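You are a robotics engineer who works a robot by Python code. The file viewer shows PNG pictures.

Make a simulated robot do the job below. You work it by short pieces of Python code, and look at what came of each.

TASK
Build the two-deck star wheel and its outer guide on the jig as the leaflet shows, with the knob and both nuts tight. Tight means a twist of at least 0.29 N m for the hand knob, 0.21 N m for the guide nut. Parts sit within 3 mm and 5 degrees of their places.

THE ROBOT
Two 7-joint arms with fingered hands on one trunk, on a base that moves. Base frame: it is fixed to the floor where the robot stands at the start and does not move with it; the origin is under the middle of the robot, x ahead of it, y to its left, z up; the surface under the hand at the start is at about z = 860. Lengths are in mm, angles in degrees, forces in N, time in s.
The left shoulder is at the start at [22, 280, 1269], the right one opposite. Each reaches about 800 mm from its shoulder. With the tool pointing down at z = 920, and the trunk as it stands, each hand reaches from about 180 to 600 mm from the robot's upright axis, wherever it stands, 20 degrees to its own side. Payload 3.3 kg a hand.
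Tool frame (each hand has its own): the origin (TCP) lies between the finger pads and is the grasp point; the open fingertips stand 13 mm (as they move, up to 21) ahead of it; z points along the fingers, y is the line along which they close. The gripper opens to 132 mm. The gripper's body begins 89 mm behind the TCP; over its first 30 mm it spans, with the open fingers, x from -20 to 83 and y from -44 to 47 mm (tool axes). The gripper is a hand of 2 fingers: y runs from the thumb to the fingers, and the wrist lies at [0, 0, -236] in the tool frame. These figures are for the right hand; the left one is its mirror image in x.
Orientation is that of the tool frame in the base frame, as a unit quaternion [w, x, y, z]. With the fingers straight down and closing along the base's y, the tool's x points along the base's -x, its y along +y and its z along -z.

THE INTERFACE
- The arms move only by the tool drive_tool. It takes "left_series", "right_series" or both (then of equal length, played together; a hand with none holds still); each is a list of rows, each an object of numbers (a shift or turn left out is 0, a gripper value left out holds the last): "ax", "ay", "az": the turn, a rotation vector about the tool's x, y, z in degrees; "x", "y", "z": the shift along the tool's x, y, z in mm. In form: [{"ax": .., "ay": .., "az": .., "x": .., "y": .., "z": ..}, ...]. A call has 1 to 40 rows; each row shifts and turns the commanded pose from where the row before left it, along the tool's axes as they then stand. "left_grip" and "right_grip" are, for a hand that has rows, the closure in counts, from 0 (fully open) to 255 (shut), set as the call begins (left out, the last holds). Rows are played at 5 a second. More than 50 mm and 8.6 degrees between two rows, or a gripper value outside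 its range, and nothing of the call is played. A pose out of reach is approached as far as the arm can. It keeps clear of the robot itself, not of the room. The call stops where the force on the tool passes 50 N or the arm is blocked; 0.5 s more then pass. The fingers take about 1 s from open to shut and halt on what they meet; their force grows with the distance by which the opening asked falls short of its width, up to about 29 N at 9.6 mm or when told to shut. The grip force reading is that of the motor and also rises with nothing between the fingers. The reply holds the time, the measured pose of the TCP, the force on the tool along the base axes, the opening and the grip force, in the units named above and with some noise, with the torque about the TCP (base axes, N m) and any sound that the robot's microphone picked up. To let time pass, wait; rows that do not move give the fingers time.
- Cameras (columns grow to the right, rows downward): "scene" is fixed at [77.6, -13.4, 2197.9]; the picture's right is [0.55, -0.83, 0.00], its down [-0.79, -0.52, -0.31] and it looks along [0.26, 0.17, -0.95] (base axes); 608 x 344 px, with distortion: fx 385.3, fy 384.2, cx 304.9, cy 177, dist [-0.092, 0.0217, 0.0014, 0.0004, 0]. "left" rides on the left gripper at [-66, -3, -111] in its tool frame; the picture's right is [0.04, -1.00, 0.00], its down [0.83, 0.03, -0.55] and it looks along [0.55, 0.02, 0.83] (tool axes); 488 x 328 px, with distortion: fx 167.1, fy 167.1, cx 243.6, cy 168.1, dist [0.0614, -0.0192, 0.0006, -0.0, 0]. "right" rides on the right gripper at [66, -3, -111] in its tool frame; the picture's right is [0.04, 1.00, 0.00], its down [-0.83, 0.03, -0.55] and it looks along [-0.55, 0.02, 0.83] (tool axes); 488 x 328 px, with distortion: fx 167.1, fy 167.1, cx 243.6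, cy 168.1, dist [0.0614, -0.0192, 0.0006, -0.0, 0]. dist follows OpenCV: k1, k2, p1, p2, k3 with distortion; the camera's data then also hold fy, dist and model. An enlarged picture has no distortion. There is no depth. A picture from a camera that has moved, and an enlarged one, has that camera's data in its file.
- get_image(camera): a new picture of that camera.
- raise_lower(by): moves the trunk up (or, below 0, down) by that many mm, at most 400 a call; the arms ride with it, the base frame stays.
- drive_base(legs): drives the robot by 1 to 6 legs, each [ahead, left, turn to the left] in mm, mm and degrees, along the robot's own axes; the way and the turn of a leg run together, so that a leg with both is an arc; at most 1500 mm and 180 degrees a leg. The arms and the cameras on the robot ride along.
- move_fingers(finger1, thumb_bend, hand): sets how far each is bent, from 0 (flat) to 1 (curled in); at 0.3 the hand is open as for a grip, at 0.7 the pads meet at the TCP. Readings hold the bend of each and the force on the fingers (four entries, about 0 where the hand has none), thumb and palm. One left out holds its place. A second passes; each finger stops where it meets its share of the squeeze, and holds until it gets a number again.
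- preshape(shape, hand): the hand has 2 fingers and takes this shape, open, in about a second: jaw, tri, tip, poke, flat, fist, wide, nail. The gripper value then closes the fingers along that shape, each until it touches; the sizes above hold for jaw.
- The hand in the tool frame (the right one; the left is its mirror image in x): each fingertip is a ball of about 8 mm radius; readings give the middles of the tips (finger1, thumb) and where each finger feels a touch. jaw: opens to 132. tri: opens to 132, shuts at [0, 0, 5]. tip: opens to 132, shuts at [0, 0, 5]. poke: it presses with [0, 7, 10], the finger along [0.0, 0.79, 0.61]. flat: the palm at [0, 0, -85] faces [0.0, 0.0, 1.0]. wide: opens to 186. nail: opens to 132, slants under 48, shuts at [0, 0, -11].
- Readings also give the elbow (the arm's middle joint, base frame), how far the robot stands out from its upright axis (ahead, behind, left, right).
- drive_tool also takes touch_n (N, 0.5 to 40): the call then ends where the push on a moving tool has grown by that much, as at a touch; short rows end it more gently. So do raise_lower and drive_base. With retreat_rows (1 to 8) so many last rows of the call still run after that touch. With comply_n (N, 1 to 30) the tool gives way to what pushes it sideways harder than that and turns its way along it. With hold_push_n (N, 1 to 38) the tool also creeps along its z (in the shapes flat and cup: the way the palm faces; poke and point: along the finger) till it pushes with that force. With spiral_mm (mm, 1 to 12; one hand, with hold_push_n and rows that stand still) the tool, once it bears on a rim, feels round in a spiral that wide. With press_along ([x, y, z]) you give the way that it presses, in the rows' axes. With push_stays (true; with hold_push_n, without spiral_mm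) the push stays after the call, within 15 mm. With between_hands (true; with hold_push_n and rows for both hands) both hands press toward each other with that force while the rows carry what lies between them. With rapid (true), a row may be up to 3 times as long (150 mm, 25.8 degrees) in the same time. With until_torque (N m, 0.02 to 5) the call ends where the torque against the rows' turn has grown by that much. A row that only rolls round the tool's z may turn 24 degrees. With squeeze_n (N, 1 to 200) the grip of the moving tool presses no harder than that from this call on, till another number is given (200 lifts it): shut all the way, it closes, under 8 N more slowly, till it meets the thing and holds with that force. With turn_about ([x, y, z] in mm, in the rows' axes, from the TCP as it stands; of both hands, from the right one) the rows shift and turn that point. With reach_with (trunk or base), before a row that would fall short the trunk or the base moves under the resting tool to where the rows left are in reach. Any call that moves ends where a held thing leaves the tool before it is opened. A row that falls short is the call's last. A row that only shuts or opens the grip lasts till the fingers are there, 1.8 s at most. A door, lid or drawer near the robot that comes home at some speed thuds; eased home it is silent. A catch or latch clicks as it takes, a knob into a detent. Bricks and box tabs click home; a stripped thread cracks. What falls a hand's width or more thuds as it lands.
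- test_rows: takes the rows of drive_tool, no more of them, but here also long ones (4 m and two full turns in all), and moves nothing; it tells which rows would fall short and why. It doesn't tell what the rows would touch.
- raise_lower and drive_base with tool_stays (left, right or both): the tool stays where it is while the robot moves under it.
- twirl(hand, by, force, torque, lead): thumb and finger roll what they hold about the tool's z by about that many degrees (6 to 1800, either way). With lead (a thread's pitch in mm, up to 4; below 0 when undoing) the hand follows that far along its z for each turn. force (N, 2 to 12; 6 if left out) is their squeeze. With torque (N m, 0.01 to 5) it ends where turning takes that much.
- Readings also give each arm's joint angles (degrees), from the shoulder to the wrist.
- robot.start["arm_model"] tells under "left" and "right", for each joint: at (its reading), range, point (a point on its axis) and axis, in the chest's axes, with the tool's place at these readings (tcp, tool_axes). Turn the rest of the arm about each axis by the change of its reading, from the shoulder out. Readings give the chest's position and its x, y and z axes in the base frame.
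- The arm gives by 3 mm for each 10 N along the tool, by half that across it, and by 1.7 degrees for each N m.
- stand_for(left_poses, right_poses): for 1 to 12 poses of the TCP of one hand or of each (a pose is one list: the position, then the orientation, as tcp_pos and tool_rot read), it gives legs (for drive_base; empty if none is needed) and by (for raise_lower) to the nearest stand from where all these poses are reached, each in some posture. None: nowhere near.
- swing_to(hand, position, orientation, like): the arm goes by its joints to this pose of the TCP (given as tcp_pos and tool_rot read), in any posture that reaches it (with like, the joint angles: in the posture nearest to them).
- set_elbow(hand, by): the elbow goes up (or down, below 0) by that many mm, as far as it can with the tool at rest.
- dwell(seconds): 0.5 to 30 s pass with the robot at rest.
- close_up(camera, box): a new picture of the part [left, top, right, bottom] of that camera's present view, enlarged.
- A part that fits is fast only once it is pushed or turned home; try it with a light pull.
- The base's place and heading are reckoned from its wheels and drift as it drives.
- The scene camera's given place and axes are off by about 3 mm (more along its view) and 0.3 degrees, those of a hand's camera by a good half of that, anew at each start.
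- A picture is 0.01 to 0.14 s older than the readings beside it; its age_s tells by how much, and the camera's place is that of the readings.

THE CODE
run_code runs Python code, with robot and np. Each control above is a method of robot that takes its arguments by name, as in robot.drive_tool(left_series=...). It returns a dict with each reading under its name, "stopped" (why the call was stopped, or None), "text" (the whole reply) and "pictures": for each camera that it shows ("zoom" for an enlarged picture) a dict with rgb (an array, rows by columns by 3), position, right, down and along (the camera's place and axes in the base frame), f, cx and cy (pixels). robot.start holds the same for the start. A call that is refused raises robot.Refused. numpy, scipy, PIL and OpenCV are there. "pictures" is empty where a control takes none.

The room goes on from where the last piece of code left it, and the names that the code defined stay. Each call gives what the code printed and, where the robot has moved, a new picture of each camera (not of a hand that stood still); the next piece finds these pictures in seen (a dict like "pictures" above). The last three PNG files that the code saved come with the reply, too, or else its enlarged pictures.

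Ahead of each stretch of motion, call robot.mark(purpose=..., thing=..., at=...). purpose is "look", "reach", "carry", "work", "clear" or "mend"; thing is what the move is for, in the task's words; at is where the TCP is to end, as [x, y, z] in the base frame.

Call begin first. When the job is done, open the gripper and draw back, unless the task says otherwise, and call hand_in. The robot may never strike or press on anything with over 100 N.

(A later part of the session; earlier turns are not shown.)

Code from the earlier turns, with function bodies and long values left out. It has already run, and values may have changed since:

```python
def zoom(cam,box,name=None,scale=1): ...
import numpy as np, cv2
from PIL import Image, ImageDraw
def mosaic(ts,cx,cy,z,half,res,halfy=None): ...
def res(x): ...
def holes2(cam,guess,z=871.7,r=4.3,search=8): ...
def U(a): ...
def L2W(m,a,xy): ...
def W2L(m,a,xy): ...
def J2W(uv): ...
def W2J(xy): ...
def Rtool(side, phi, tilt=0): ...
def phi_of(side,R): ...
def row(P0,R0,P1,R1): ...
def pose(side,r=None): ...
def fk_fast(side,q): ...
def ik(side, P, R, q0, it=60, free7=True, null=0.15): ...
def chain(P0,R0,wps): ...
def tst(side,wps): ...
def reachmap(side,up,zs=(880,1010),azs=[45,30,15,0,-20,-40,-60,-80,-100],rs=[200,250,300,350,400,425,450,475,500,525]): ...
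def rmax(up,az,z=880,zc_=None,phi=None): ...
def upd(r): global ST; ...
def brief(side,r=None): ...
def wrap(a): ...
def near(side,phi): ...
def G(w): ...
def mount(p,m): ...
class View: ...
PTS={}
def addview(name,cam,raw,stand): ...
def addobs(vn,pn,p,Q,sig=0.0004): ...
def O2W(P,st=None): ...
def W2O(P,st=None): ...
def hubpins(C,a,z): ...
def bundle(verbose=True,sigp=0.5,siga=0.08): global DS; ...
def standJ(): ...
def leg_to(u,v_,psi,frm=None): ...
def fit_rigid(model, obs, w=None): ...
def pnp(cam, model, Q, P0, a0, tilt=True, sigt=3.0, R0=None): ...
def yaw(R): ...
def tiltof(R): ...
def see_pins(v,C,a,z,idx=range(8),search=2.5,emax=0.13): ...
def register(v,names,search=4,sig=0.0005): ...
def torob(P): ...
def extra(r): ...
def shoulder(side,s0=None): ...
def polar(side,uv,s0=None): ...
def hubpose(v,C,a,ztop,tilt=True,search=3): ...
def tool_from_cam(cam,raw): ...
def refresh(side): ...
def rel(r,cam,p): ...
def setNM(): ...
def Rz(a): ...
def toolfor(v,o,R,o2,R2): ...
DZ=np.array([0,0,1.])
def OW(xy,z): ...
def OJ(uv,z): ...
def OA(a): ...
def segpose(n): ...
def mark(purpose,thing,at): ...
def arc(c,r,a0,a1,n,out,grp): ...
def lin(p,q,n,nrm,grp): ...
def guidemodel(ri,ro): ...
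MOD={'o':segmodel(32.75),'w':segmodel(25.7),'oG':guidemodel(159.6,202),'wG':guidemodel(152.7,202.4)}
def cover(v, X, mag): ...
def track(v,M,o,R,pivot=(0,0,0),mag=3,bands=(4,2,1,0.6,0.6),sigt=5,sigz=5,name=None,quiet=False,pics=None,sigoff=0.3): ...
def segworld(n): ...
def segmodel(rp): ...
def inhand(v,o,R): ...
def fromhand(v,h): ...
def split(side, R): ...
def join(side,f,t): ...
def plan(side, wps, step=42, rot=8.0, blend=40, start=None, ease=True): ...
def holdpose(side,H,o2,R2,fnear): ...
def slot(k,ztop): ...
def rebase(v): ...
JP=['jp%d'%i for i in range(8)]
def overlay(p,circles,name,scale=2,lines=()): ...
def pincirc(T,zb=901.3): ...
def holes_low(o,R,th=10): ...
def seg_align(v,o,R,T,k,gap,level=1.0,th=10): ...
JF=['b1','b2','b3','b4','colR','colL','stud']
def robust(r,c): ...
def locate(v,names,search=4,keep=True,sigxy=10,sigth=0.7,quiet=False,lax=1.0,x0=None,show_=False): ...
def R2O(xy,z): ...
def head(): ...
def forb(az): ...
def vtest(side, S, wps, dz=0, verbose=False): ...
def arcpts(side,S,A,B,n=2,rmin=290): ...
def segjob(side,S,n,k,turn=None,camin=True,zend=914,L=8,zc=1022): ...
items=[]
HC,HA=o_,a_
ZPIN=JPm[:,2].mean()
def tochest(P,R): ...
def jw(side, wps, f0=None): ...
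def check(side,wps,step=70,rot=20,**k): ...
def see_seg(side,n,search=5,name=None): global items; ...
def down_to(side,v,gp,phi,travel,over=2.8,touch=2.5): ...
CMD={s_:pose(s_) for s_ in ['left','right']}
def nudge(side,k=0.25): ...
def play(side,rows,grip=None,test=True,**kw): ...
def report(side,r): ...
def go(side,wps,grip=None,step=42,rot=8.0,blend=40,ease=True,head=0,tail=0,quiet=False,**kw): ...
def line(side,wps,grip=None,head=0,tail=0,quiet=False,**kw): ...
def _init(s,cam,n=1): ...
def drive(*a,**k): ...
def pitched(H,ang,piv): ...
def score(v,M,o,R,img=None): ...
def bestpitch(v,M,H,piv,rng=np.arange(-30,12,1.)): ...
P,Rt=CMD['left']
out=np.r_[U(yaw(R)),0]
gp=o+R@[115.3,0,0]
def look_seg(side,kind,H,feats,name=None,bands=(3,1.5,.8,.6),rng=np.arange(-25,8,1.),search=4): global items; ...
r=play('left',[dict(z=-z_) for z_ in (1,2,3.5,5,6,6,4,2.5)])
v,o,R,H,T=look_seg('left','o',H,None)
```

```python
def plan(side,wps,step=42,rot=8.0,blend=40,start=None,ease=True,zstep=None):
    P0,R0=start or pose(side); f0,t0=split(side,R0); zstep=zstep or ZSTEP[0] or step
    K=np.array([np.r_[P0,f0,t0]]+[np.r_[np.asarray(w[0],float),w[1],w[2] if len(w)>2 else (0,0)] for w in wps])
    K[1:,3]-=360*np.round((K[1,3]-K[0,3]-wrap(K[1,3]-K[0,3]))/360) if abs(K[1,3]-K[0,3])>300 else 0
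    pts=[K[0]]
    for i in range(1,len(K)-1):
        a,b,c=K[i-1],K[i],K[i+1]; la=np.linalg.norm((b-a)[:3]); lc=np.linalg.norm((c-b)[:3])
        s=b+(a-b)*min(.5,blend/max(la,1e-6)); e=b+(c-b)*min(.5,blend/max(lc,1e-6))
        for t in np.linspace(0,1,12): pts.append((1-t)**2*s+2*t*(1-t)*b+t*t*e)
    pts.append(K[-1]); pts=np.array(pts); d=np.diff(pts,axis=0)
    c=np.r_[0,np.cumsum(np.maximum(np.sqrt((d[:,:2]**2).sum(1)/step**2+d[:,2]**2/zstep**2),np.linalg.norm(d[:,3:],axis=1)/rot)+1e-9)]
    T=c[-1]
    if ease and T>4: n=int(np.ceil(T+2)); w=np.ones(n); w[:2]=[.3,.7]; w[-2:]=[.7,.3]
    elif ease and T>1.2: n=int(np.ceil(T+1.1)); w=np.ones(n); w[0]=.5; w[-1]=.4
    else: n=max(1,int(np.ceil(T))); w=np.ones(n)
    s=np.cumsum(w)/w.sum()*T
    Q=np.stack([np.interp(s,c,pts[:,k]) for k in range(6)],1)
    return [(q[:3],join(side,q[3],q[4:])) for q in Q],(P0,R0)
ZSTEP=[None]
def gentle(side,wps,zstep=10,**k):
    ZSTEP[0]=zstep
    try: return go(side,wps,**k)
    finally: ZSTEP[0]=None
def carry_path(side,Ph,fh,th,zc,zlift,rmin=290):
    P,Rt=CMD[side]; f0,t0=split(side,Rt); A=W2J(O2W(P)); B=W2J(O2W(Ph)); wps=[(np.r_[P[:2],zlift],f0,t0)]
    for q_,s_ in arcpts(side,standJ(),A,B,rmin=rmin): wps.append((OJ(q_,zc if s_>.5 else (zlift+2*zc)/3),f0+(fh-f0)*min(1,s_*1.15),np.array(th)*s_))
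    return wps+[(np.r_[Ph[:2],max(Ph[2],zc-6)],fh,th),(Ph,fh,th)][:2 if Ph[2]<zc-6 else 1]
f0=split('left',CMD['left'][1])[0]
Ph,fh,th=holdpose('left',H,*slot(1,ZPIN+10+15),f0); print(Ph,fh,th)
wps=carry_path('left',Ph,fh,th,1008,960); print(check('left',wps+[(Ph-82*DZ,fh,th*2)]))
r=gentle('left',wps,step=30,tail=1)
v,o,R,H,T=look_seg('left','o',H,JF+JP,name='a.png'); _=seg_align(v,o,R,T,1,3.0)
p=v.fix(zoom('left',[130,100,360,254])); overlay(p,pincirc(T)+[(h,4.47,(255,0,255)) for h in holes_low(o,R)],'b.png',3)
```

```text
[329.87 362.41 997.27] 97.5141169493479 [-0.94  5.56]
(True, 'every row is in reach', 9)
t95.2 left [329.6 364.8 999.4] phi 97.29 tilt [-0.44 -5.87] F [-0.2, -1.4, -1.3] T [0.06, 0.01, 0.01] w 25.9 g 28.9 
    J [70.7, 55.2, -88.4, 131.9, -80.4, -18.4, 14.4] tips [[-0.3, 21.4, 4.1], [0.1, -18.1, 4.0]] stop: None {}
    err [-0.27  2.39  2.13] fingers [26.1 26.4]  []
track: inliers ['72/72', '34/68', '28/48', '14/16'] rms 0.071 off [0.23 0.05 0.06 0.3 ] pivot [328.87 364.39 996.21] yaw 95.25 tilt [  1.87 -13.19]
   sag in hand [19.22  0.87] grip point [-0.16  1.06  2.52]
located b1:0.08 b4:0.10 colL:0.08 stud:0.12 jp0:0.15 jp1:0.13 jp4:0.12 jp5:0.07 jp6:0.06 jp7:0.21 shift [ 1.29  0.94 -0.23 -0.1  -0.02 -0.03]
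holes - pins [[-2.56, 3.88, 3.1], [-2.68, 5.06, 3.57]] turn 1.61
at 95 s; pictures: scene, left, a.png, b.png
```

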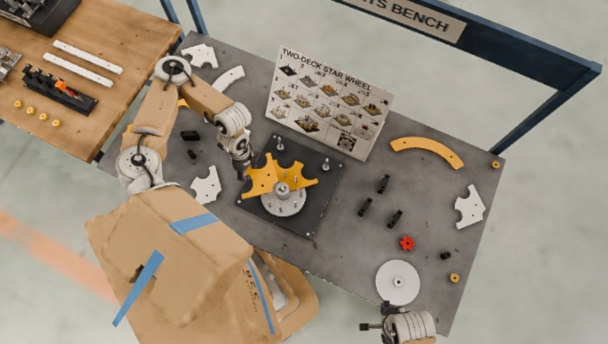

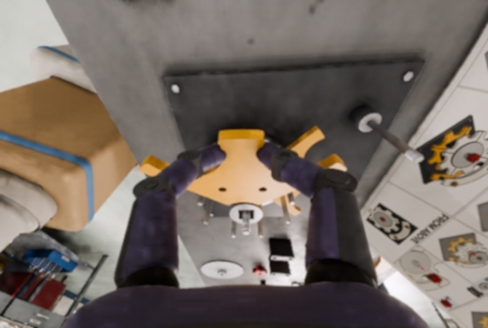

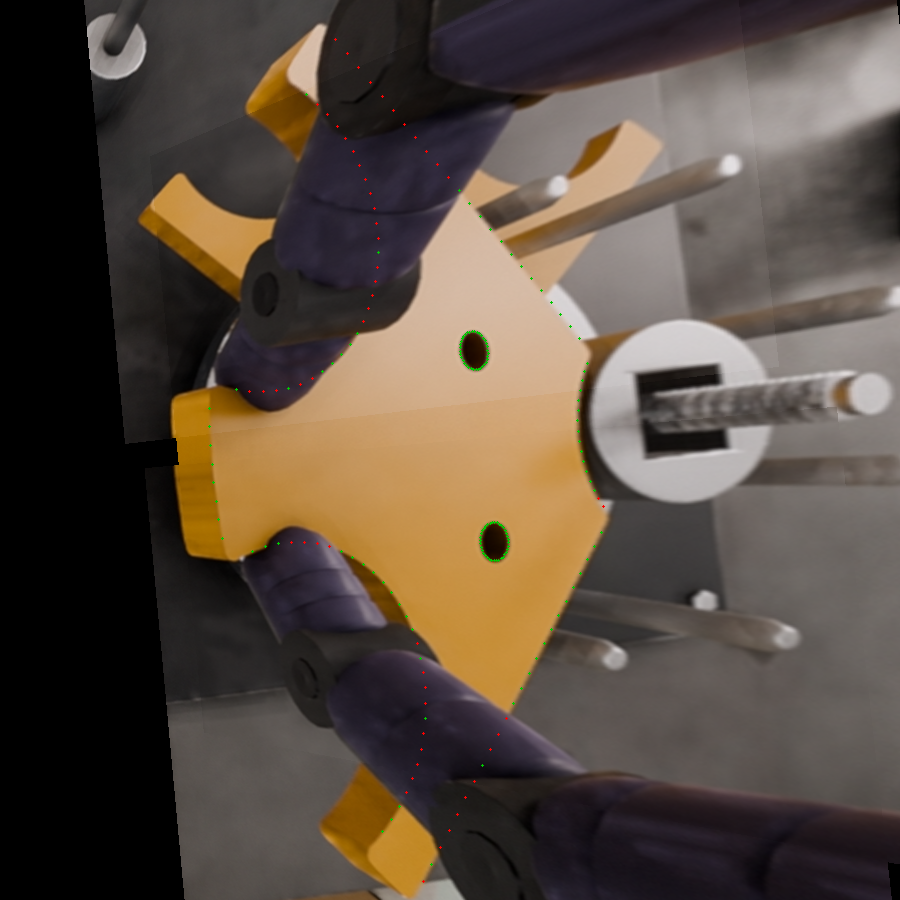

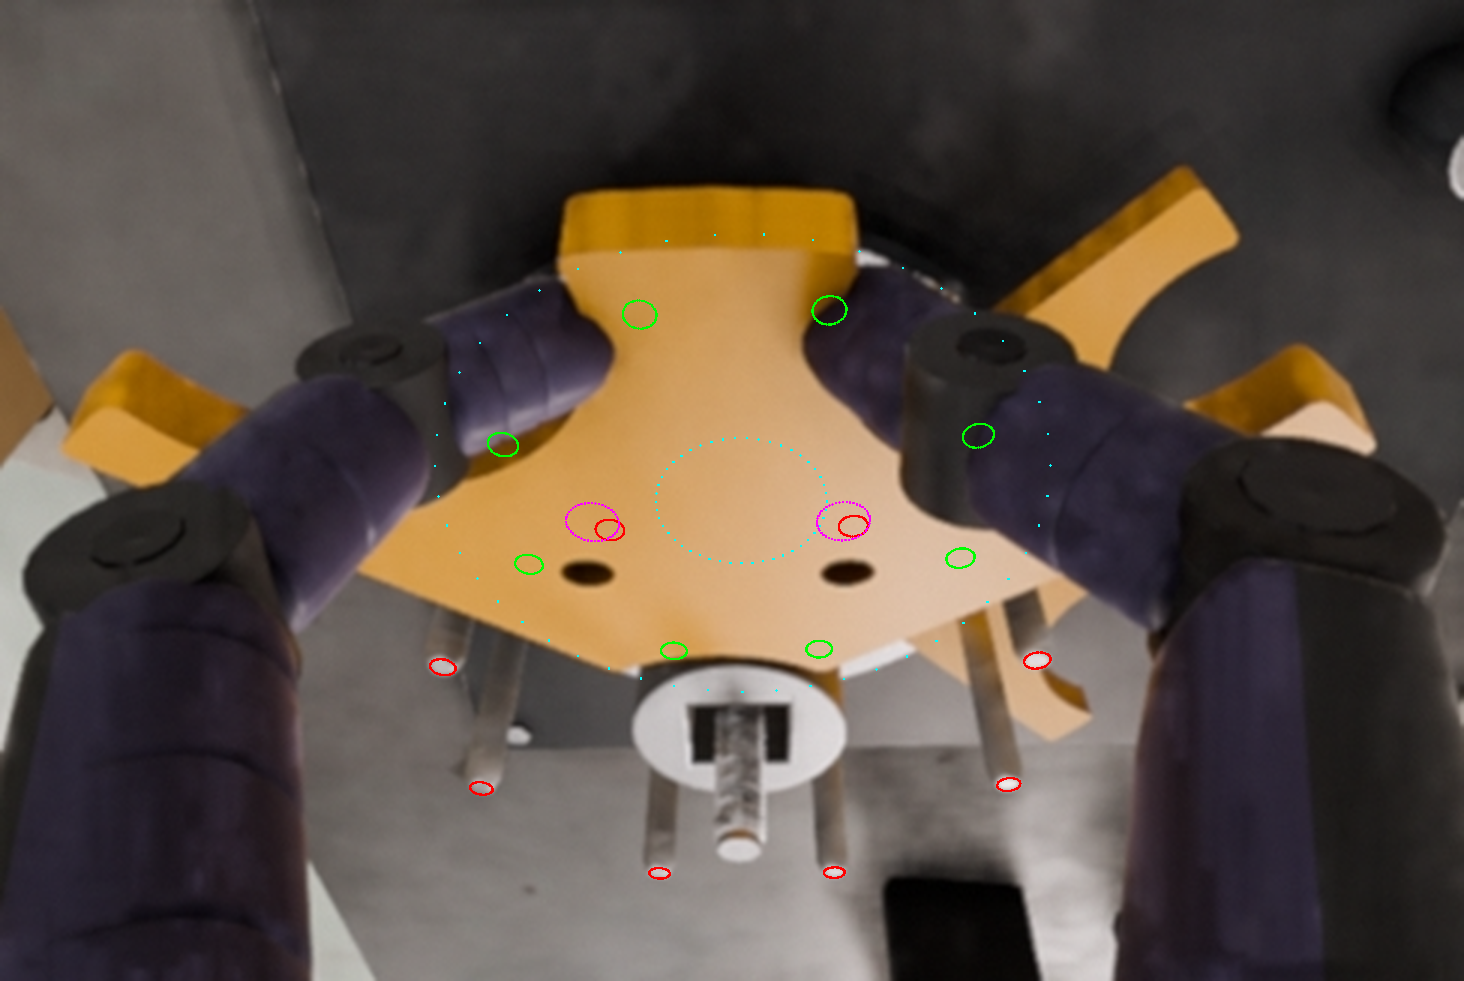

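```python
P1,R1,_=seg_align(v,o,R,T,1,3.0,level=0.78); f1,t1=split('left',R1); print(t1,check('left',[(P1,near('left',f1),t1),(P1-76*DZ,near('left',f1),t1)]))
r=line('left',[(P1,R1,5)],tail=1)
v,o,R,H,T=look_seg('left','o',H,JF+JP,rng=np.arange(-10,4,1.)); _=seg_align(v,o,R,T,1,3.0)
```

```text
holes - pins [[-2.56, 3.88, 3.1], [-2.68, 5.06, 3.57]] turn 1.61
[-0.94 16.26] (True, 'every row is in reach', 2)
t96.5 left [331.6 364.6 990.1] phi 98.95 tilt [  1.8  -16.03] F [-0.4, -0.5, -1.2] T [0.01, -0.01, 0.01] w 25.3 g 29.2 
    J [63.4, 67.7, -88.5, 133.0, -61.5, -22.8, -2.1] tips [[-0.3, 19.7, 4.0], [0.1, -18.1, 4.0]] stop: None {}
    err [1.15 0.88 1.85] fingers [25.8 26. ]  []
track: inliers ['72/72', '26/68', '27/48', '14/16'] rms 0.078 off [ 0.26 -0.01  0.17 -0.02] pivot [330.11 363.4  987.41] yaw 96.90 tilt [ 0.88 -6.73]
   sag in hand [23.13  0.8 ] grip point [-0.14  0.85  2.53]
located b1:0.20 b4:0.10 colL:0.10 stud:0.17 jp0:0.29 jp1:0.11 jp5:0.04 jp7:0.25 b2:0.07 jp4:0.06 shift [ 1.46  0.91 -0.04 -0.07 -0.1  -0.02]
holes - pins [[0.34, 1.34, 0.63], [0.34, 1.41, 0.74]] turn 0.10
at 97 s; pictures: scene, left, 1607_zoom.png, 1608_zoom.png, 1609_zoom.png
```

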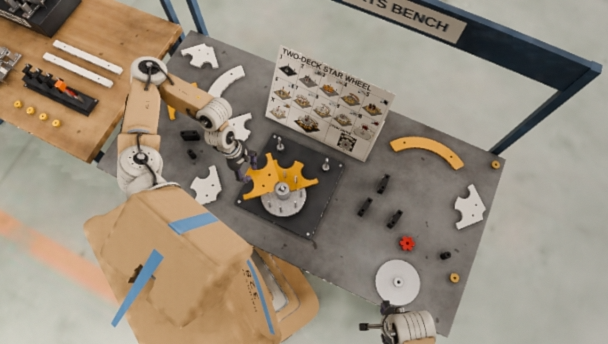

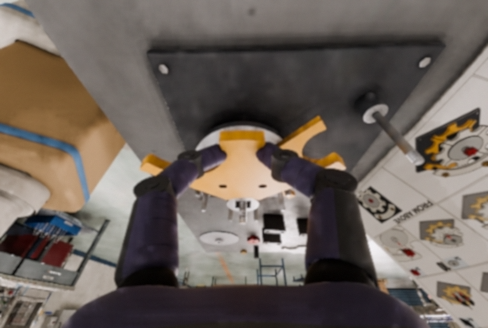

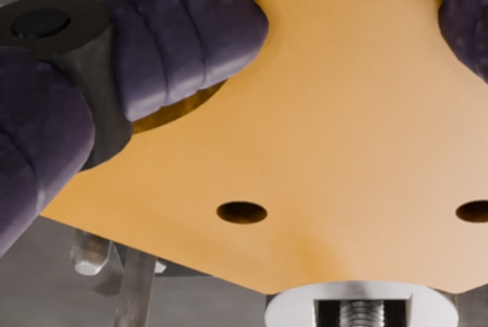

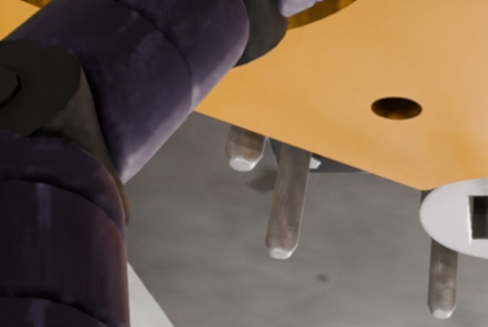

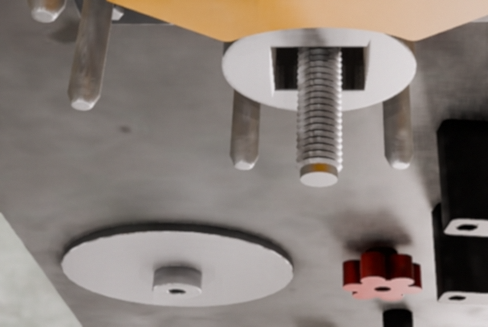

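```python
P1,R1,d_=seg_align(v,o,R,T,1,0.,level=0); P1=P1+np.r_[0.4*U(yaw(R)),0]; print(P1-v.P,P1-CMD['left'][0])
r=line('left',[(P1,R1,1),(P1-16*DZ,R1,5)],touch_n=4)
v,o,R,H,T=look_seg('left','o',H,JF+JP,rng=np.arange(-8,16,1.)); _=seg_align(v,o,R,T,1,3.0)
p=v.fix(zoom('left',[150,110,340,237])); overlay(p,pincirc(T),'b.png',2)
```

```text
holes - pins [[0.34, 1.34, 0.63], [0.34, 1.41, 0.74]] turn 0.10
[-0.49 -0.99 -0.68] [-0.15 -0.7   0.53]
t98.2 left [328.  364.8 975.1] phi 99.05 tilt [  1.74 -16.12] F [0.3, -2.2, -1.2] T [-0.03, 0.01, -0.02] w 24.5 g 28.7 
    J [60.4, 67.1, -89.3, 130.6, -58.2, -24.6, -5.5] tips [[-0.3, 19.7, 4.0], [0.1, -18.1, 4.0]] stop: None {}
    err [-2.4   1.69  1.92] fingers [25.4 25.8]  []
track: inliers ['60/72', '26/68', '26/48', '16/16'] rms 0.077 off [0.03 0.02 0.11 0.12] pivot [329.16 363.52 972.21] yaw 96.77 tilt [ 1.07 -5.45]
   sag in hand [21.95  0.54] grip point [-0.06  0.09  2.51]
located b1:0.14 b4:0.11 colL:0.09 stud:0.20 jp0:0.31 jp1:0.16 jp2:0.07 jp4:0.09 jp7:0.23 shift [ 1.    1.58  0.32 -0.09 -0.04 -0.01]
holes - pins [[-0.29, 0.35, -13.84], [-0.29, 0.5, -13.51]] turn 0.21
at 98 s; pictures: scene, left, b.png
```

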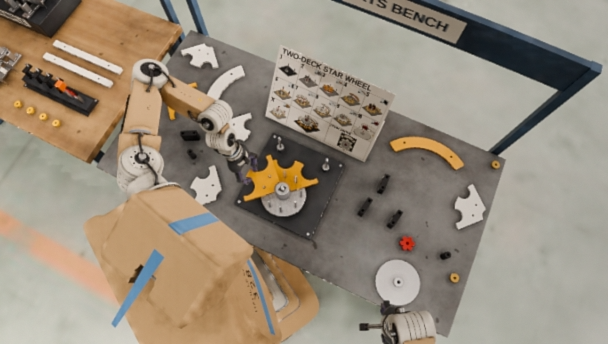

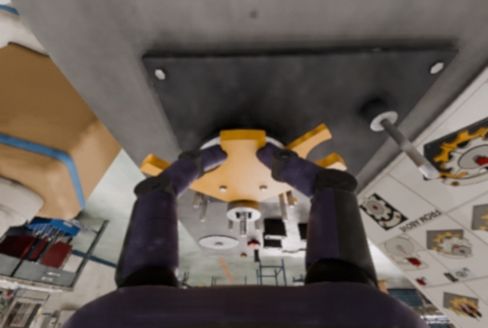

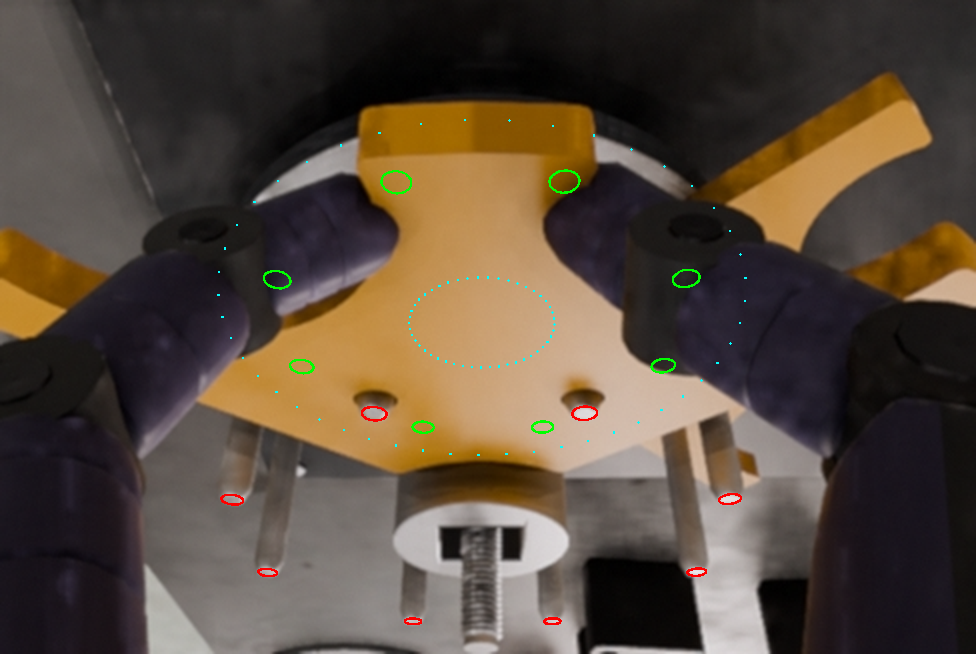

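```python
ZO=PTS['flange'][2]+20.1
def slide_down(side,v,o,R,T,k,ztop,dyaw=None,short=0.3,out=0.5,touch=5):
    g0=o+R@[115.5,0,0]; a=HA+90*k; g1=T(np.r_[HC+(115.5+out)*U(a),ztop+short]); da=wrap(a+v.dyaw-yaw(R)) if dyaw is None else dyaw
    P1=g1+Rz(da)@(v.P-g0); R1=Rz(da)@v.R; h=v.P[2]-P1[2]; print('down',round(h,1),'shift',(P1-v.P)[:2],'turn %.2f'%da)
    wps=[(P1+min(16,h*.7)*DZ,R1,max(1,int((h-16)/5))),(P1,R1,4)]
    return line(side,wps,touch_n=touch,tail=1)
r=slide_down('left',v,o,R,T,1,ZO)
v,o,R,H,T=look_seg('left','o',H,JF+JP,rng=np.arange(-6,16,1.),name='a.png'); _=seg_align(v,o,R,T,1,3.0); print(o-T(np.r_[HC,ZO]))
```

```text
down 60.3 shift [-0.21  1.16] turn 0.26
t101.1 left [327.8 365.  916.6] phi 99.07 tilt [  1.67 -16.2 ] F [0.6, -3.1, -0.2] T [-0.03, 0.05, -0.01] w 24.4 g 29.1 
    J [51.1, 64.2, -91.6, 120.3, -45.8, -27.5, -18.5] tips [[-0.1, 18.6, 4.4], [0.1, -18.1, 4.0]] stop: None {}
    err [-1.17 -0.34  2.32] fingers [26.2 25.1]  []
track: inliers ['57/72', '27/68', '15/48', '16/16'] rms 0.087 off [-0.02  0.02 -0.01  0.14] pivot [329.59 363.26 913.62] yaw 96.70 tilt [ 0.58 -0.28]
   sag in hand [16.83  0.25] grip point [ 0.21 -0.43  2.77]
located b1:0.15 colL:0.16 jp2:0.15 jp3:0.04 shift [ 1.38  0.34 -0.09 -0.06 -0.03 -0.05]
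holes - pins [[-0.1, 0.09, -66.88], [-0.11, 0.29, -66.46]] turn 0.27
[-0.31  0.17  1.66]
at 101 s; pictures: scene, left, a.png
```

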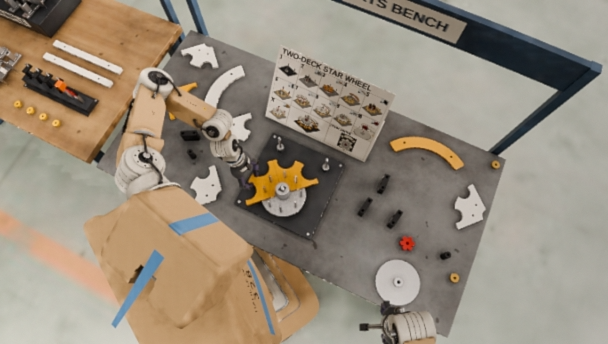

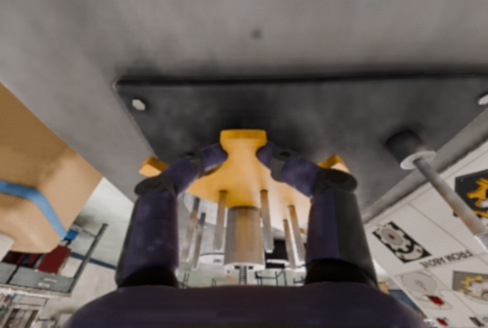

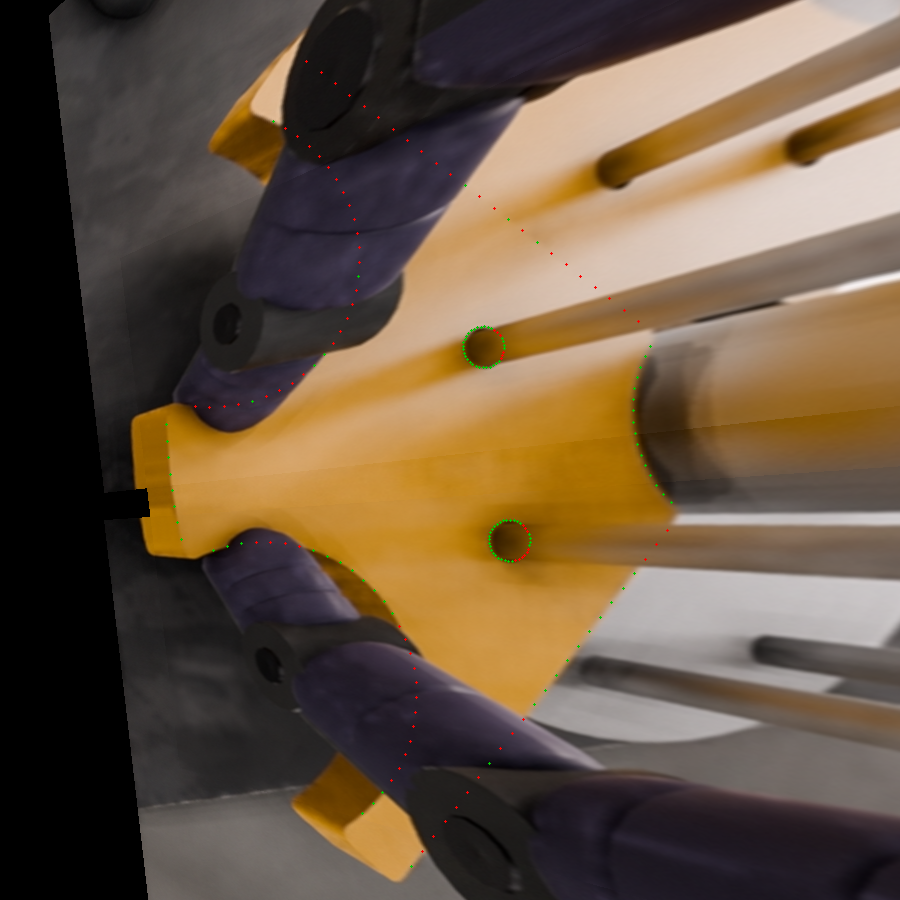

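```python
def seam_check(kind,ks,ztop,name='a.png'):
    sv=View('scene'); out={}
    for k in ks:
        o_,R_=track(sv,MOD[kind],np.r_[HC,ztop],Rz(HA+90*k),pivot=(58.26,0,0),mag=6,sigz=0.2,sigt=0.2,bands=(2,1,.8),quiet=True); m_=W2L(HC,HA+90*k,(o_+R_@[58.26,0,0])[:2])-[58.26,0]; out[k]=(m_,wrap(yaw(R_)-HA-90*k)); print(kind,k,'radial,tangential',m_,'turn %.2f'%out[k][1])
    ps=[sv.z(np.r_[HC+d,ztop],5) for d in [(70,70),(70,-70),(-70,70),(-70,-70),(0,0),(150,60),(150,-40)]]; img,g=mosaic(ps,HC[0]+35,HC[1],ztop,190,0.38); Image.fromarray(img).save(name); return out
P,Rt=CMD['left']; f0,t0=split('left',Rt)
m,a=segpose('oL3'); gW=m+57.1*U(a); f=near('left',OA(a)+180); print(f0,f)
mark('clear','orange segment',P+100*DZ)
r=go('left',[(P+35*DZ,f0,t0*.8),(P+95*DZ+np.r_[15*U(f0),0],f0,t0*.2)],grip=G(46),head=2,step=35)
v=View('left'); items=[]; T,dy=locate(v,JF+JP,search=4)
o,R=track(v,MOD['o'],T(np.r_[HC,ZO]),Rz(HA+90+dy),pivot=(58.26,0,0),bands=(3,1.5,.8,.6),name='b.png'); print(o-T(np.r_[HC,ZO]),yaw(R)-dy-HA)
mark('reach','orange segment',OW(gW,874))
A=W2J(O2W(CMD['left'][0])); wps=[(OJ(q_,1010-30*s_),f0+(f-f0)*s_) for q_,s_ in arcpts('left',standJ(),A,W2J(gW))]+[(OW(gW,960),f),(OW(gW,903),f)]
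r=go('left',wps,tail=1)
seam_check('o',[0,1],ZO)
v,o,R=see_seg('left','oL3'); print(v.R.T@(o+R@[115.3,0,0]-v.P))
```

```text
99.12602590664119 96.17170069529728
t103.6 left [ 325.8  381.5 1009. ] phi 99.18 tilt [ 0.27 -3.39] F [-0.4, -0.1, -0.8] T [-0.01, -0.01, 0.01] w 46.7 g 0.1 
    J [79.9, 55.6, -98.6, 135.4, -78.6, -17.2, 20.4] tips [[-0.2, 31.9, 6.1], [0.9, -32.4, 4.8]] stop: None {}
    err [-0.81  1.64 -0.77] fingers [0. 0.]  []
located b1:0.14 b2:0.16 b4:0.27 colL:0.24 stud:0.12 jp0:0.30 jp2:0.11 jp4:0.23 jp5:0.10 jp6:0.08 jp7:0.19 jp1:0.30 shift [ 1.97  0.78 -0.95 -0.03  0.02 -0.11]
track: inliers ['52/72', '53/68', '28/48', '16/16'] rms 0.075 off [-0.14  0.26 -0.29  0.02] pivot [336.8  307.05 909.93] yaw 96.74 tilt [ 0.04 -0.26]
[-0.16  0.43 -0.7 ] 89.8192496747045
t107.2 left [453.5 778.6 903.3] phi 96.00 tilt [0.16 0.01] F [0.4, 0.2, 0.1] T [-0.02, 0.0, 0.02] w 46.7 g 0.0 
    J [58.5, 71.1, -112.3, 40.0, -43.3, 29.3, -76.9] tips [[-0.2, 31.9, 6.1], [0.9, -32.4, 4.8]] stop: None {}
    err [-1.28  0.71  0.3 ] fingers [0. 0.]  []
o 0 radial,tangential [-0.84 -0.11] turn -0.40
o 1 radial,tangential [ 0.52 -0.12] turn -0.17
located oL3a:0.02 oL3b:0.02 shift [ 1.49  0.82 -0.21 -0.   -0.   -0.24]
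track: inliers ['72/72', '66/68', '43/48', '0/16'] rms 0.034 off [ 0.04  0.06 -0.    0.  ] pivot [456.17 778.6  870.73] yaw -84.16 tilt [-0.09 -0.06]
[-0.57 -2.46 32.73]
at 107 s; pictures: scene, left, b.png, a.png
```

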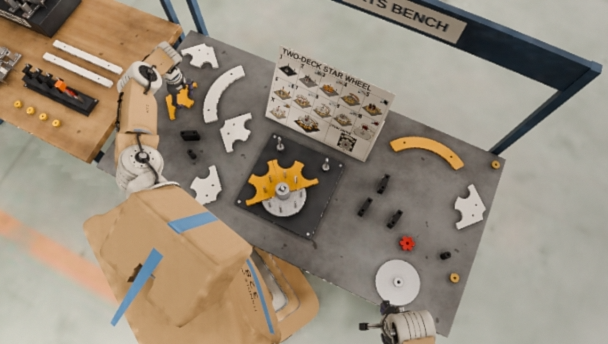

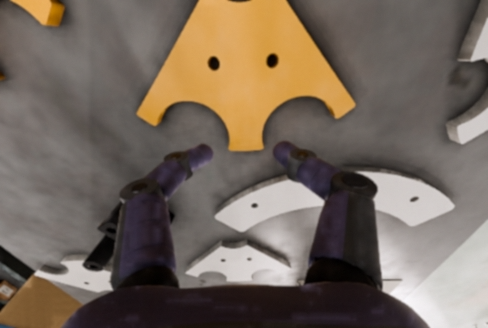

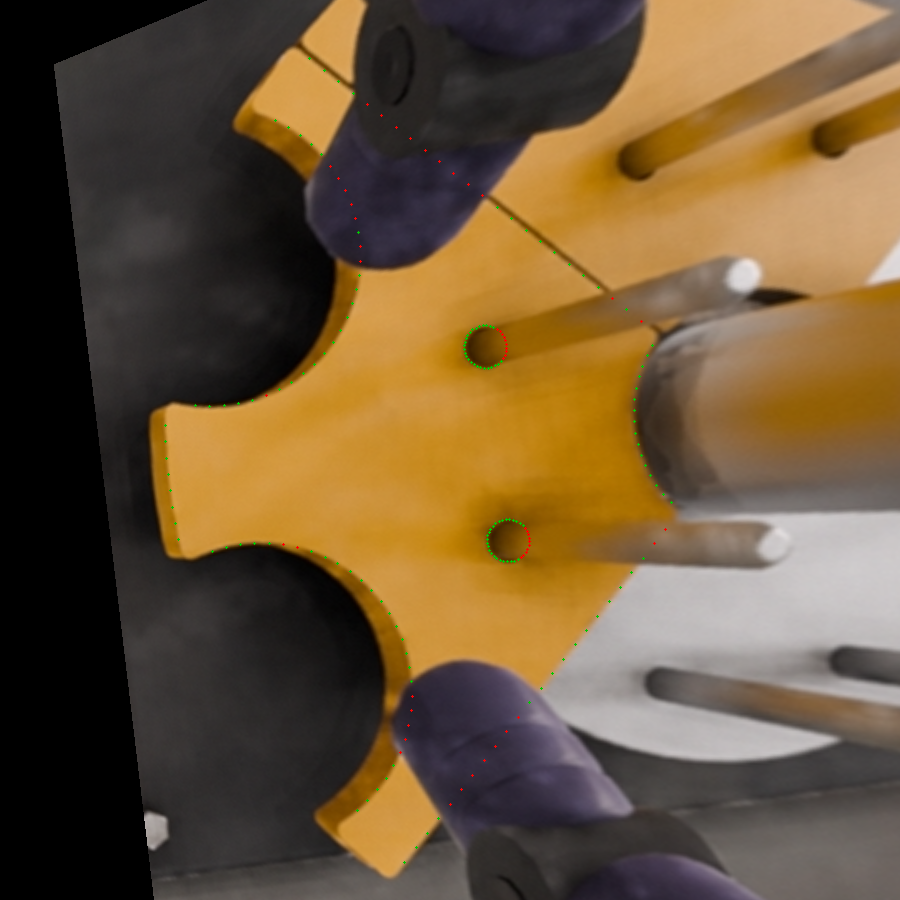

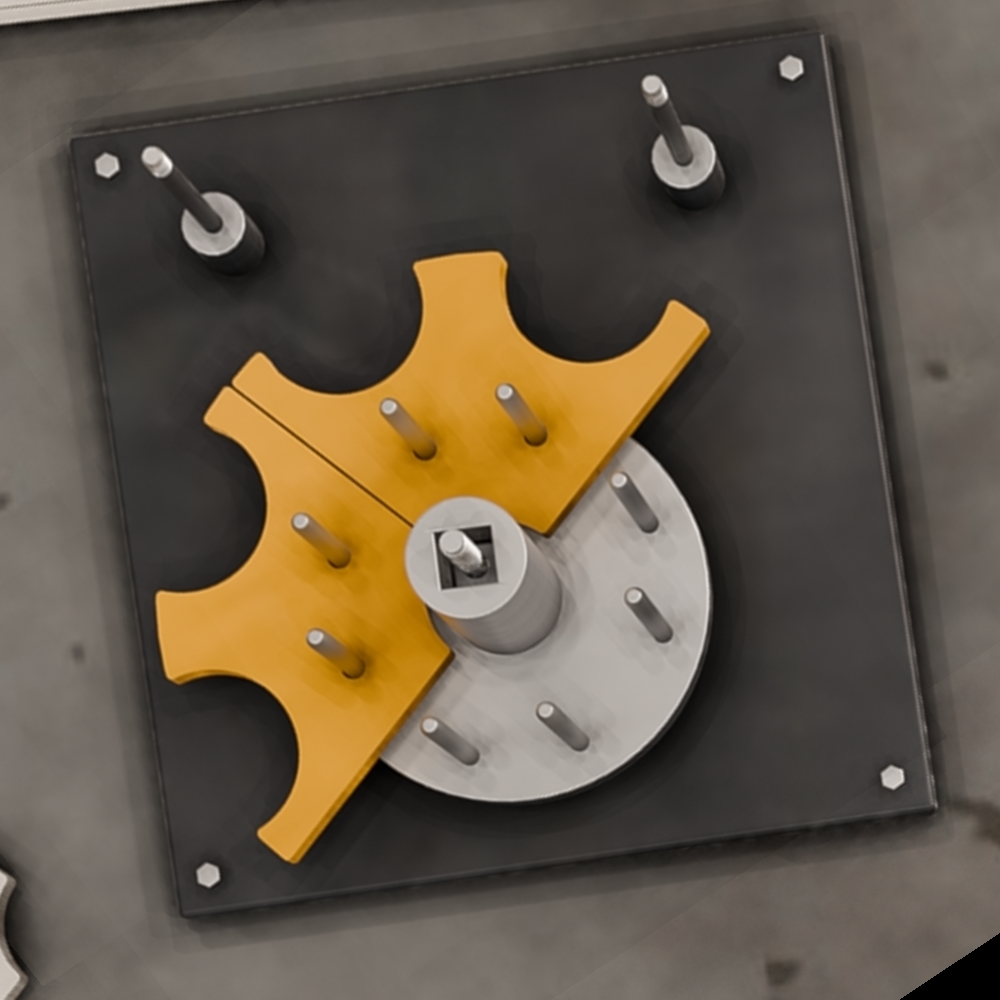

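```python
S=standJ()
for k in [2,3]:
    for L in [8,14,20]:
        print('oL3',k,L,check('left',jw('left',segjob('left',S,'oL3',k,L=L,zc=1010))))
```

```text
oL3 2 8 (True, 'every row is in reach', 12)
oL3 2 14 (True, 'every row is in reach', 12)
oL3 2 20 (False, "left hand would fall short: row 11, 12 (row 11: the arm would meet the robot's body; short by 14.0 mm and 3.0 degrees; another posture of the arm reaches the last pose; with reach_with the robot looks", 12)
oL3 3 8 (True, 'every row is in reach', 13)
oL3 3 14 (False, "left hand would fall short: row 12, 13 (row 12: the arm would meet the robot's body; short by 8.0 mm and 0.0 degrees; the last pose is in reach with the trunk moved by -100.0 mm; with reach_with the r", 13)
oL3 3 20 (False, "left hand would fall short: row 12, 13 (row 12: the arm would meet the robot's body; short by 30.0 mm and 2.0 degrees; the last pose is in reach with the trunk moved by -450.0 mm; with reach_with the ", 13)
at 107 s; pictures: scene
```

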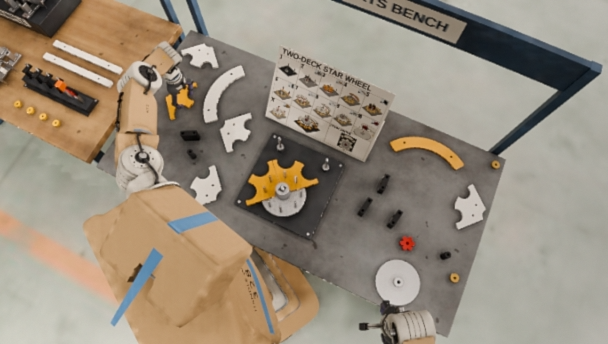

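```python
def grasp_seg(side,kind,v,o,R,camin=True,lean=0,rg=115.3):
    gp=o+R@[rg,0,0]; phi=yaw(R)+(180 if camin else 0); sg=(1 if side=='right' else -1)*(1 if camin else -1)
    Rt=join(side,phi,(0,-sg*lean)); ball=np.r_[gp[:2],gp[2]-10+8]; Pt=ball-Rt@[0,0,5.]; h=v.P[2]-Pt[2]
    r=line(side,[(Pt+min(h*.55,18)*DZ,Rt,2),(Pt+4*DZ,Rt,3),(Pt-2.8*DZ,Rt,3)],touch_n=2.5)
    v=View(side); o,R=track(v,MOD[kind],o,R,pivot=(115.5,0,0),sigt=0.3,bands=(5,2.5,1,.6)); gp=o+R@[rg,0,0]
    d=gp-(v.P+v.R@[0,0,5.]); print('off',W2L(np.zeros(2),yaw(R),d[:2]),'ball centre below top',-d[2]*-1)
    Pc,Rc=CMD[side]; tgt=np.r_[(v.P+d)[:2]*.5+(Pc+d)[:2]*.5,min(Pc[2],v.P[2]-0.3)-0.4]
    r=line(side,[(tgt,Rc,1)],grip=255,tail=7); print(r.get(side+'_touch'))
    v=View(side); o,R=track(v,MOD[kind],o,R,pivot=(115.5,0,0),bands=(5,3,1.5,.6),sigt=.5); H=inhand(v,o,R); print('grip point',H[0]+H[1]@[115.5,0,0])
    return v,o,R,H
v=View('left'); v,o,R,H=grasp_seg('left','o',v,o,R)
```

```text
t109.4 left [455.5 779.2 875.2] phi 96.08 tilt [-0.08 -0.09] F [-0.1, -0.7, -0.1] T [-0.03, 0.07, 0.0] w 47.1 g 0.0 
    J [52.0, 63.5, -118.7, 29.1, -32.7, 38.4, -69.0] tips [[-0.4, 31.4, 5.1], [0.9, -32.4, 4.8]] stop: stopped in row 8 (left hand): the force on the tool changed by as much as was asked; the commanded pose now lies on the row's line, as far along as the tool got {}
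    err [-0.65  0.4   0.  ] fingers [0.7 0. ]  []
track: inliers ['72/72', '67/68', '41/48', '0/16'] rms 0.033 off [ 0.01  0.04 -0.01  0.  ] pivot [455.99 778.89 871.54] yaw -84.06 tilt [-0.02 -0.03]
off [0.26 0.4 ] ball centre below top 1.1886846903479409
t112.1 left [456.2 778.8 873.3] phi 96.08 tilt [-0.08 -0.09] F [0.1, 0.3, 0.7] T [-0.02, 0.02, -0.02] w 25.8 g 19.9 
    J [51.7, 63.1, -119.0, 28.3, -32.4, 38.9, -68.7] tips [[-0.1, 21.1, 4.8], [0.1, -20.4, 3.8]] stop: None {}
    err [ 0.   -0.1  -1.35] fingers [19.2 18.8] [-0.01, 0.48, 0.27] []
[[-0.2, 15.9, 5.2], [0.4, -13.4, 3.3]]
track: inliers ['72/72', '60/68', '39/48', '0/16'] rms 0.037 off [ 0.01  0.02 -0.    0.  ] pivot [455.61 777.74 871.08] yaw -84.36 tilt [-0.13  0.06]
grip point [0.94 1.07 2.81]
at 112 s; pictures: scene, left, 1741_zoom.png, 1742_zoom.png, 1743_zoom.png
```

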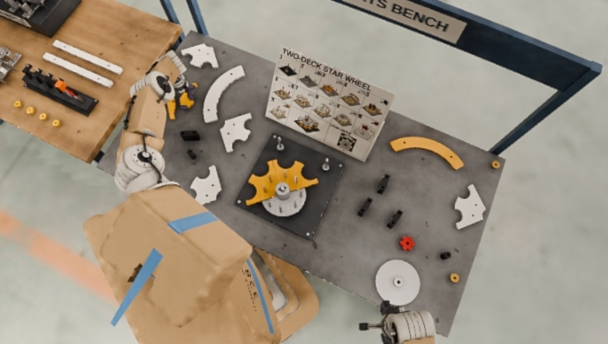

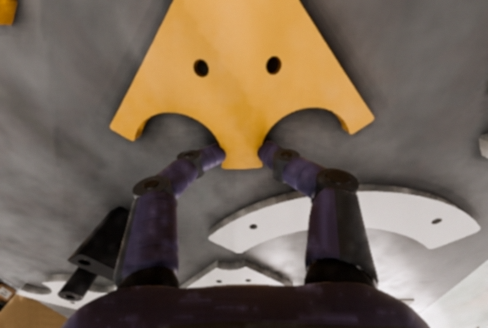

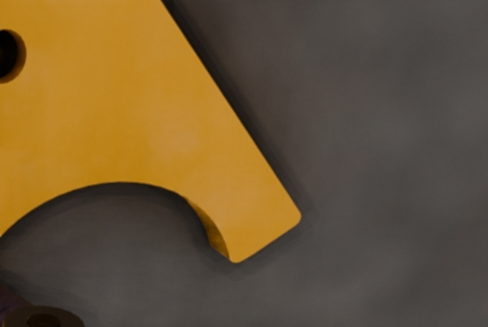

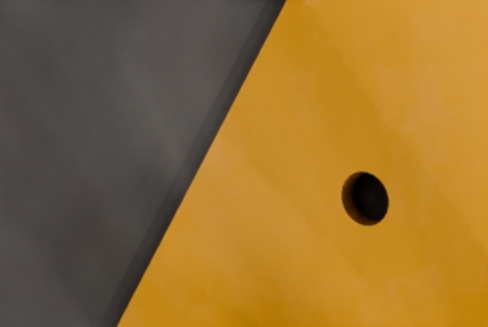

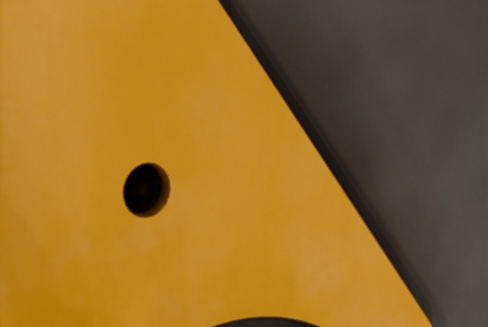

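```python
r=play('left',[dict(z=1.5)]+[dict(x=0.)]*3,grip=255); report('left',r); print(r.get('left_touch'))
v=View('left'); o,R=track(v,MOD['o'],o,R,pivot=(115.5,0,0),bands=(5,3,1.5,.6),sigt=2); H=inhand(v,o,R); print('grip point',H[0]+H[1]@[115.5,0,0])
```

```text
t113.0 left [455.9 779.1 873. ] phi 96.08 tilt [-0.08 -0.09] F [0.9, -0.1, 3.7] T [-0.02, 0.03, -0.02] w 26.2 g 28.6 
    J [51.4, 62.9, -119.0, 27.9, -32.1, 39.3, -68.5] tips [[-0.1, 21.1, 4.8], [0.4, -19.2, 3.7]] stop: None {}
    err [-0.39  0.23  0.04] fingers [26.7 26.4] [0.17, -0.63, 3.03] []
[[0.5, 15.6, 4.7], [0.3, -14.3, 4.0]]
track: inliers ['72/72', '61/68', '41/48', '0/16'] rms 0.034 off [ 0.01  0.02 -0.01  0.  ] pivot [455.25 778.01 871.16] yaw -84.44 tilt [-0.22  0.12]
grip point [1.   1.12 2.42]
at 113 s; pictures: scene, 1751_zoom.png, 1752_zoom.png, 1753_zoom.png
```

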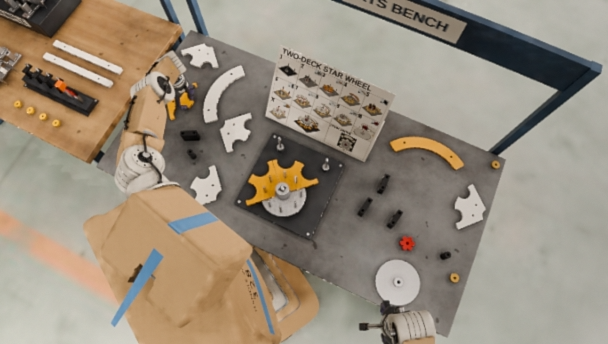

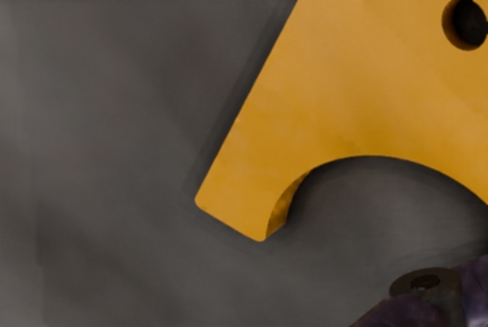

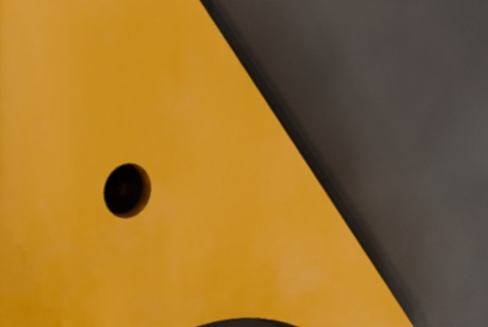

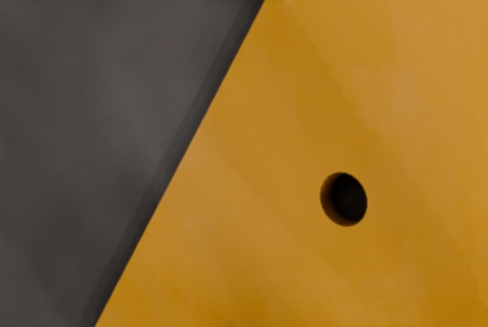

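```python
f0=split('left',CMD['left'][1])[0]
Hs=pitched(H,-11,(115.5,0,-2))
Ph,fh,th=holdpose('left',Hs,*slot(2,ZPIN+10+32),f0); print(Ph,fh,th,f0)
mark('carry','orange segment',OJ(115*U(180),914))
P,Rt=CMD['left']; A=W2J(O2W(P)); B=W2J(O2W(Ph)); ap=arcpts('left',standJ(),A,B,rmin=275); print(ap)
wps=[(np.r_[P[:2],965],f0),(OJ(ap[0][0],1040),f0+(fh-f0)*.4,th*.5),(OJ(ap[1][0],1052),f0+(fh-f0)*.8,th),(np.r_[Ph[:2],1045],fh,th),(Ph,fh,th)]
print(check('left',wps+[(Ph-99*DZ,fh,th)]))
r=gentle('left',wps,zstep=20,step=42,tail=1)
v,o,R,H,T=look_seg('left','o',H,JF+JP,name='a.png',rng=np.arange(-40,2,1.)); _=seg_align(v,o,R,T,2,3.0)
```

```text
[ 227.77  232.83 1014.5 ] 7.487935460383895 [ -0.18 -11.06] 95.92914258715206
[(array([ 83.01, 340.72]), np.float64(0.3333333333333333)), (array([21.34, 80.86]), np.float64(0.6666666666666666))]
(True, 'every row is in reach', 12)
t119.1 left [ 228.5  232.3 1016.1] phi 7.47 tilt [10.87  1.63] F [0.1, -0.8, -0.9] T [0.01, 0.03, 0.01] w 25.8 g 29.4 
    J [101.2, -11.9, -120.1, 131.7, -69.3, -14.3, -9.7] tips [[-0.2, 19.6, 4.3], [0.4, -19.2, 3.7]] stop: None {}
    err [ 0.73 -0.53  1.6 ] fingers [25.9 25.6]  []
track: inliers ['71/72', '59/68', '48/48', '15/16'] rms 0.056 off [-0.05 -0.01  0.06 -0.  ] pivot [ 228.52  232.08 1012.62] yaw -173.66 tilt [6.41 1.15]
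   sag in hand [-17.62   0.45] grip point [1.41 0.55 2.65]
located jp3:0.01 jp6:0.01 shift [ 0.91  1.39 -0.07  0.    0.   -0.22]
holes - pins [[-1.15, -3.95, 26.13], [-1.46, -3.97, 26.45]] turn 0.42
at 119 s; pictures: scene, left, a.png
```

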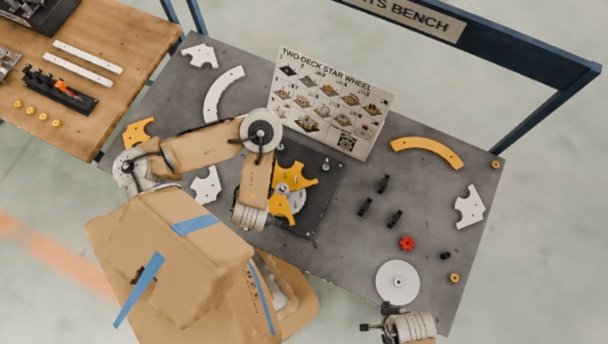

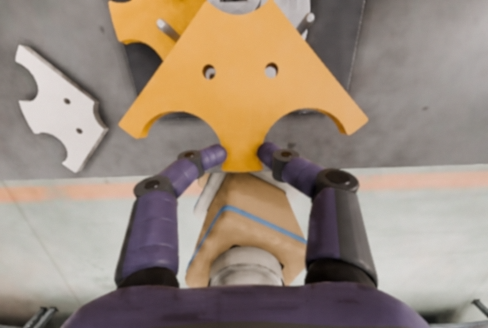

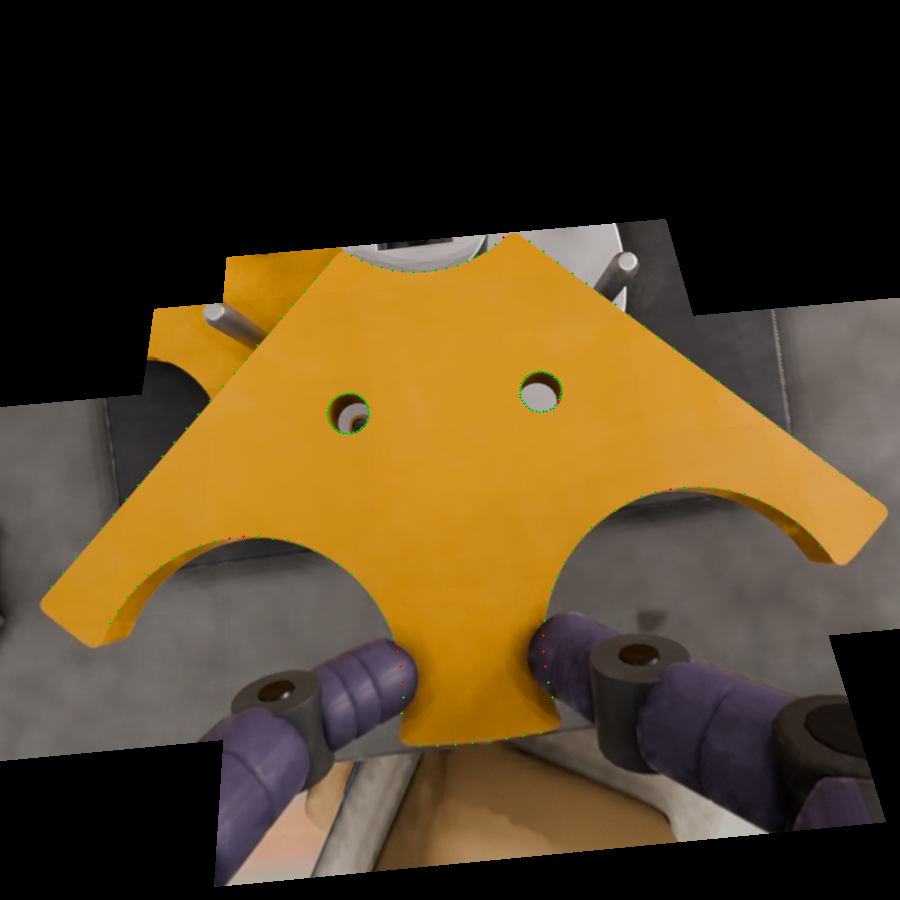

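```python
P1,R1,_=seg_align(v,o,R,T,2,3.5,level=0.3)
r=line('left',[(P1+8*DZ,R1,2),(P1,R1,2)],tail=1)
v,o,R,H,T=look_seg('left','o',H,JF+JP,rng=np.arange(-10,4,1.)); _=seg_align(v,o,R,T,2,3.0)
p=v.fix(zoom('left',[130,0,360,154])); overlay(p,pincirc(T)+[(h,4.47,(255,0,255)) for h in holes_low(o,R)],'a.png',2)
```

```text
holes - pins [[-1.15, -3.95, 26.13], [-1.46, -3.97, 26.45]] turn 0.42
t120.1 left [230.9 234.6 990.4] phi 7.56 tilt [12.64  2.21] F [-0.8, 0.4, -1.0] T [0.04, 0.02, 0.0] w 25.8 g 29.2 
    J [97.0, -14.4, -124.5, 128.4, -69.8, -18.1, -9.4] tips [[-0.2, 19.6, 4.3], [0.4, -19.2, 3.7]] stop: None {}
    err [ 0.7  -0.48 -0.43] fingers [25.9 25.6]  []
track: inliers ['72/72', '61/68', '48/48', '16/16'] rms 0.052 off [-0.02  0.01  0.01  0.03] pivot [230.54 234.9  987.18] yaw -173.46 tilt [5.3  0.66]
   sag in hand [-18.26   0.42] grip point [1.37 0.5  2.68]
located jp3:0.04 jp6:0.04 shift [-0.05  0.99 -1.39 -0.    0.03 -0.34]
holes - pins [[2.02, -0.34, 3.3], [1.9, -0.34, 3.34]] turn 0.15
at 120 s; pictures: scene, left, a.png
```

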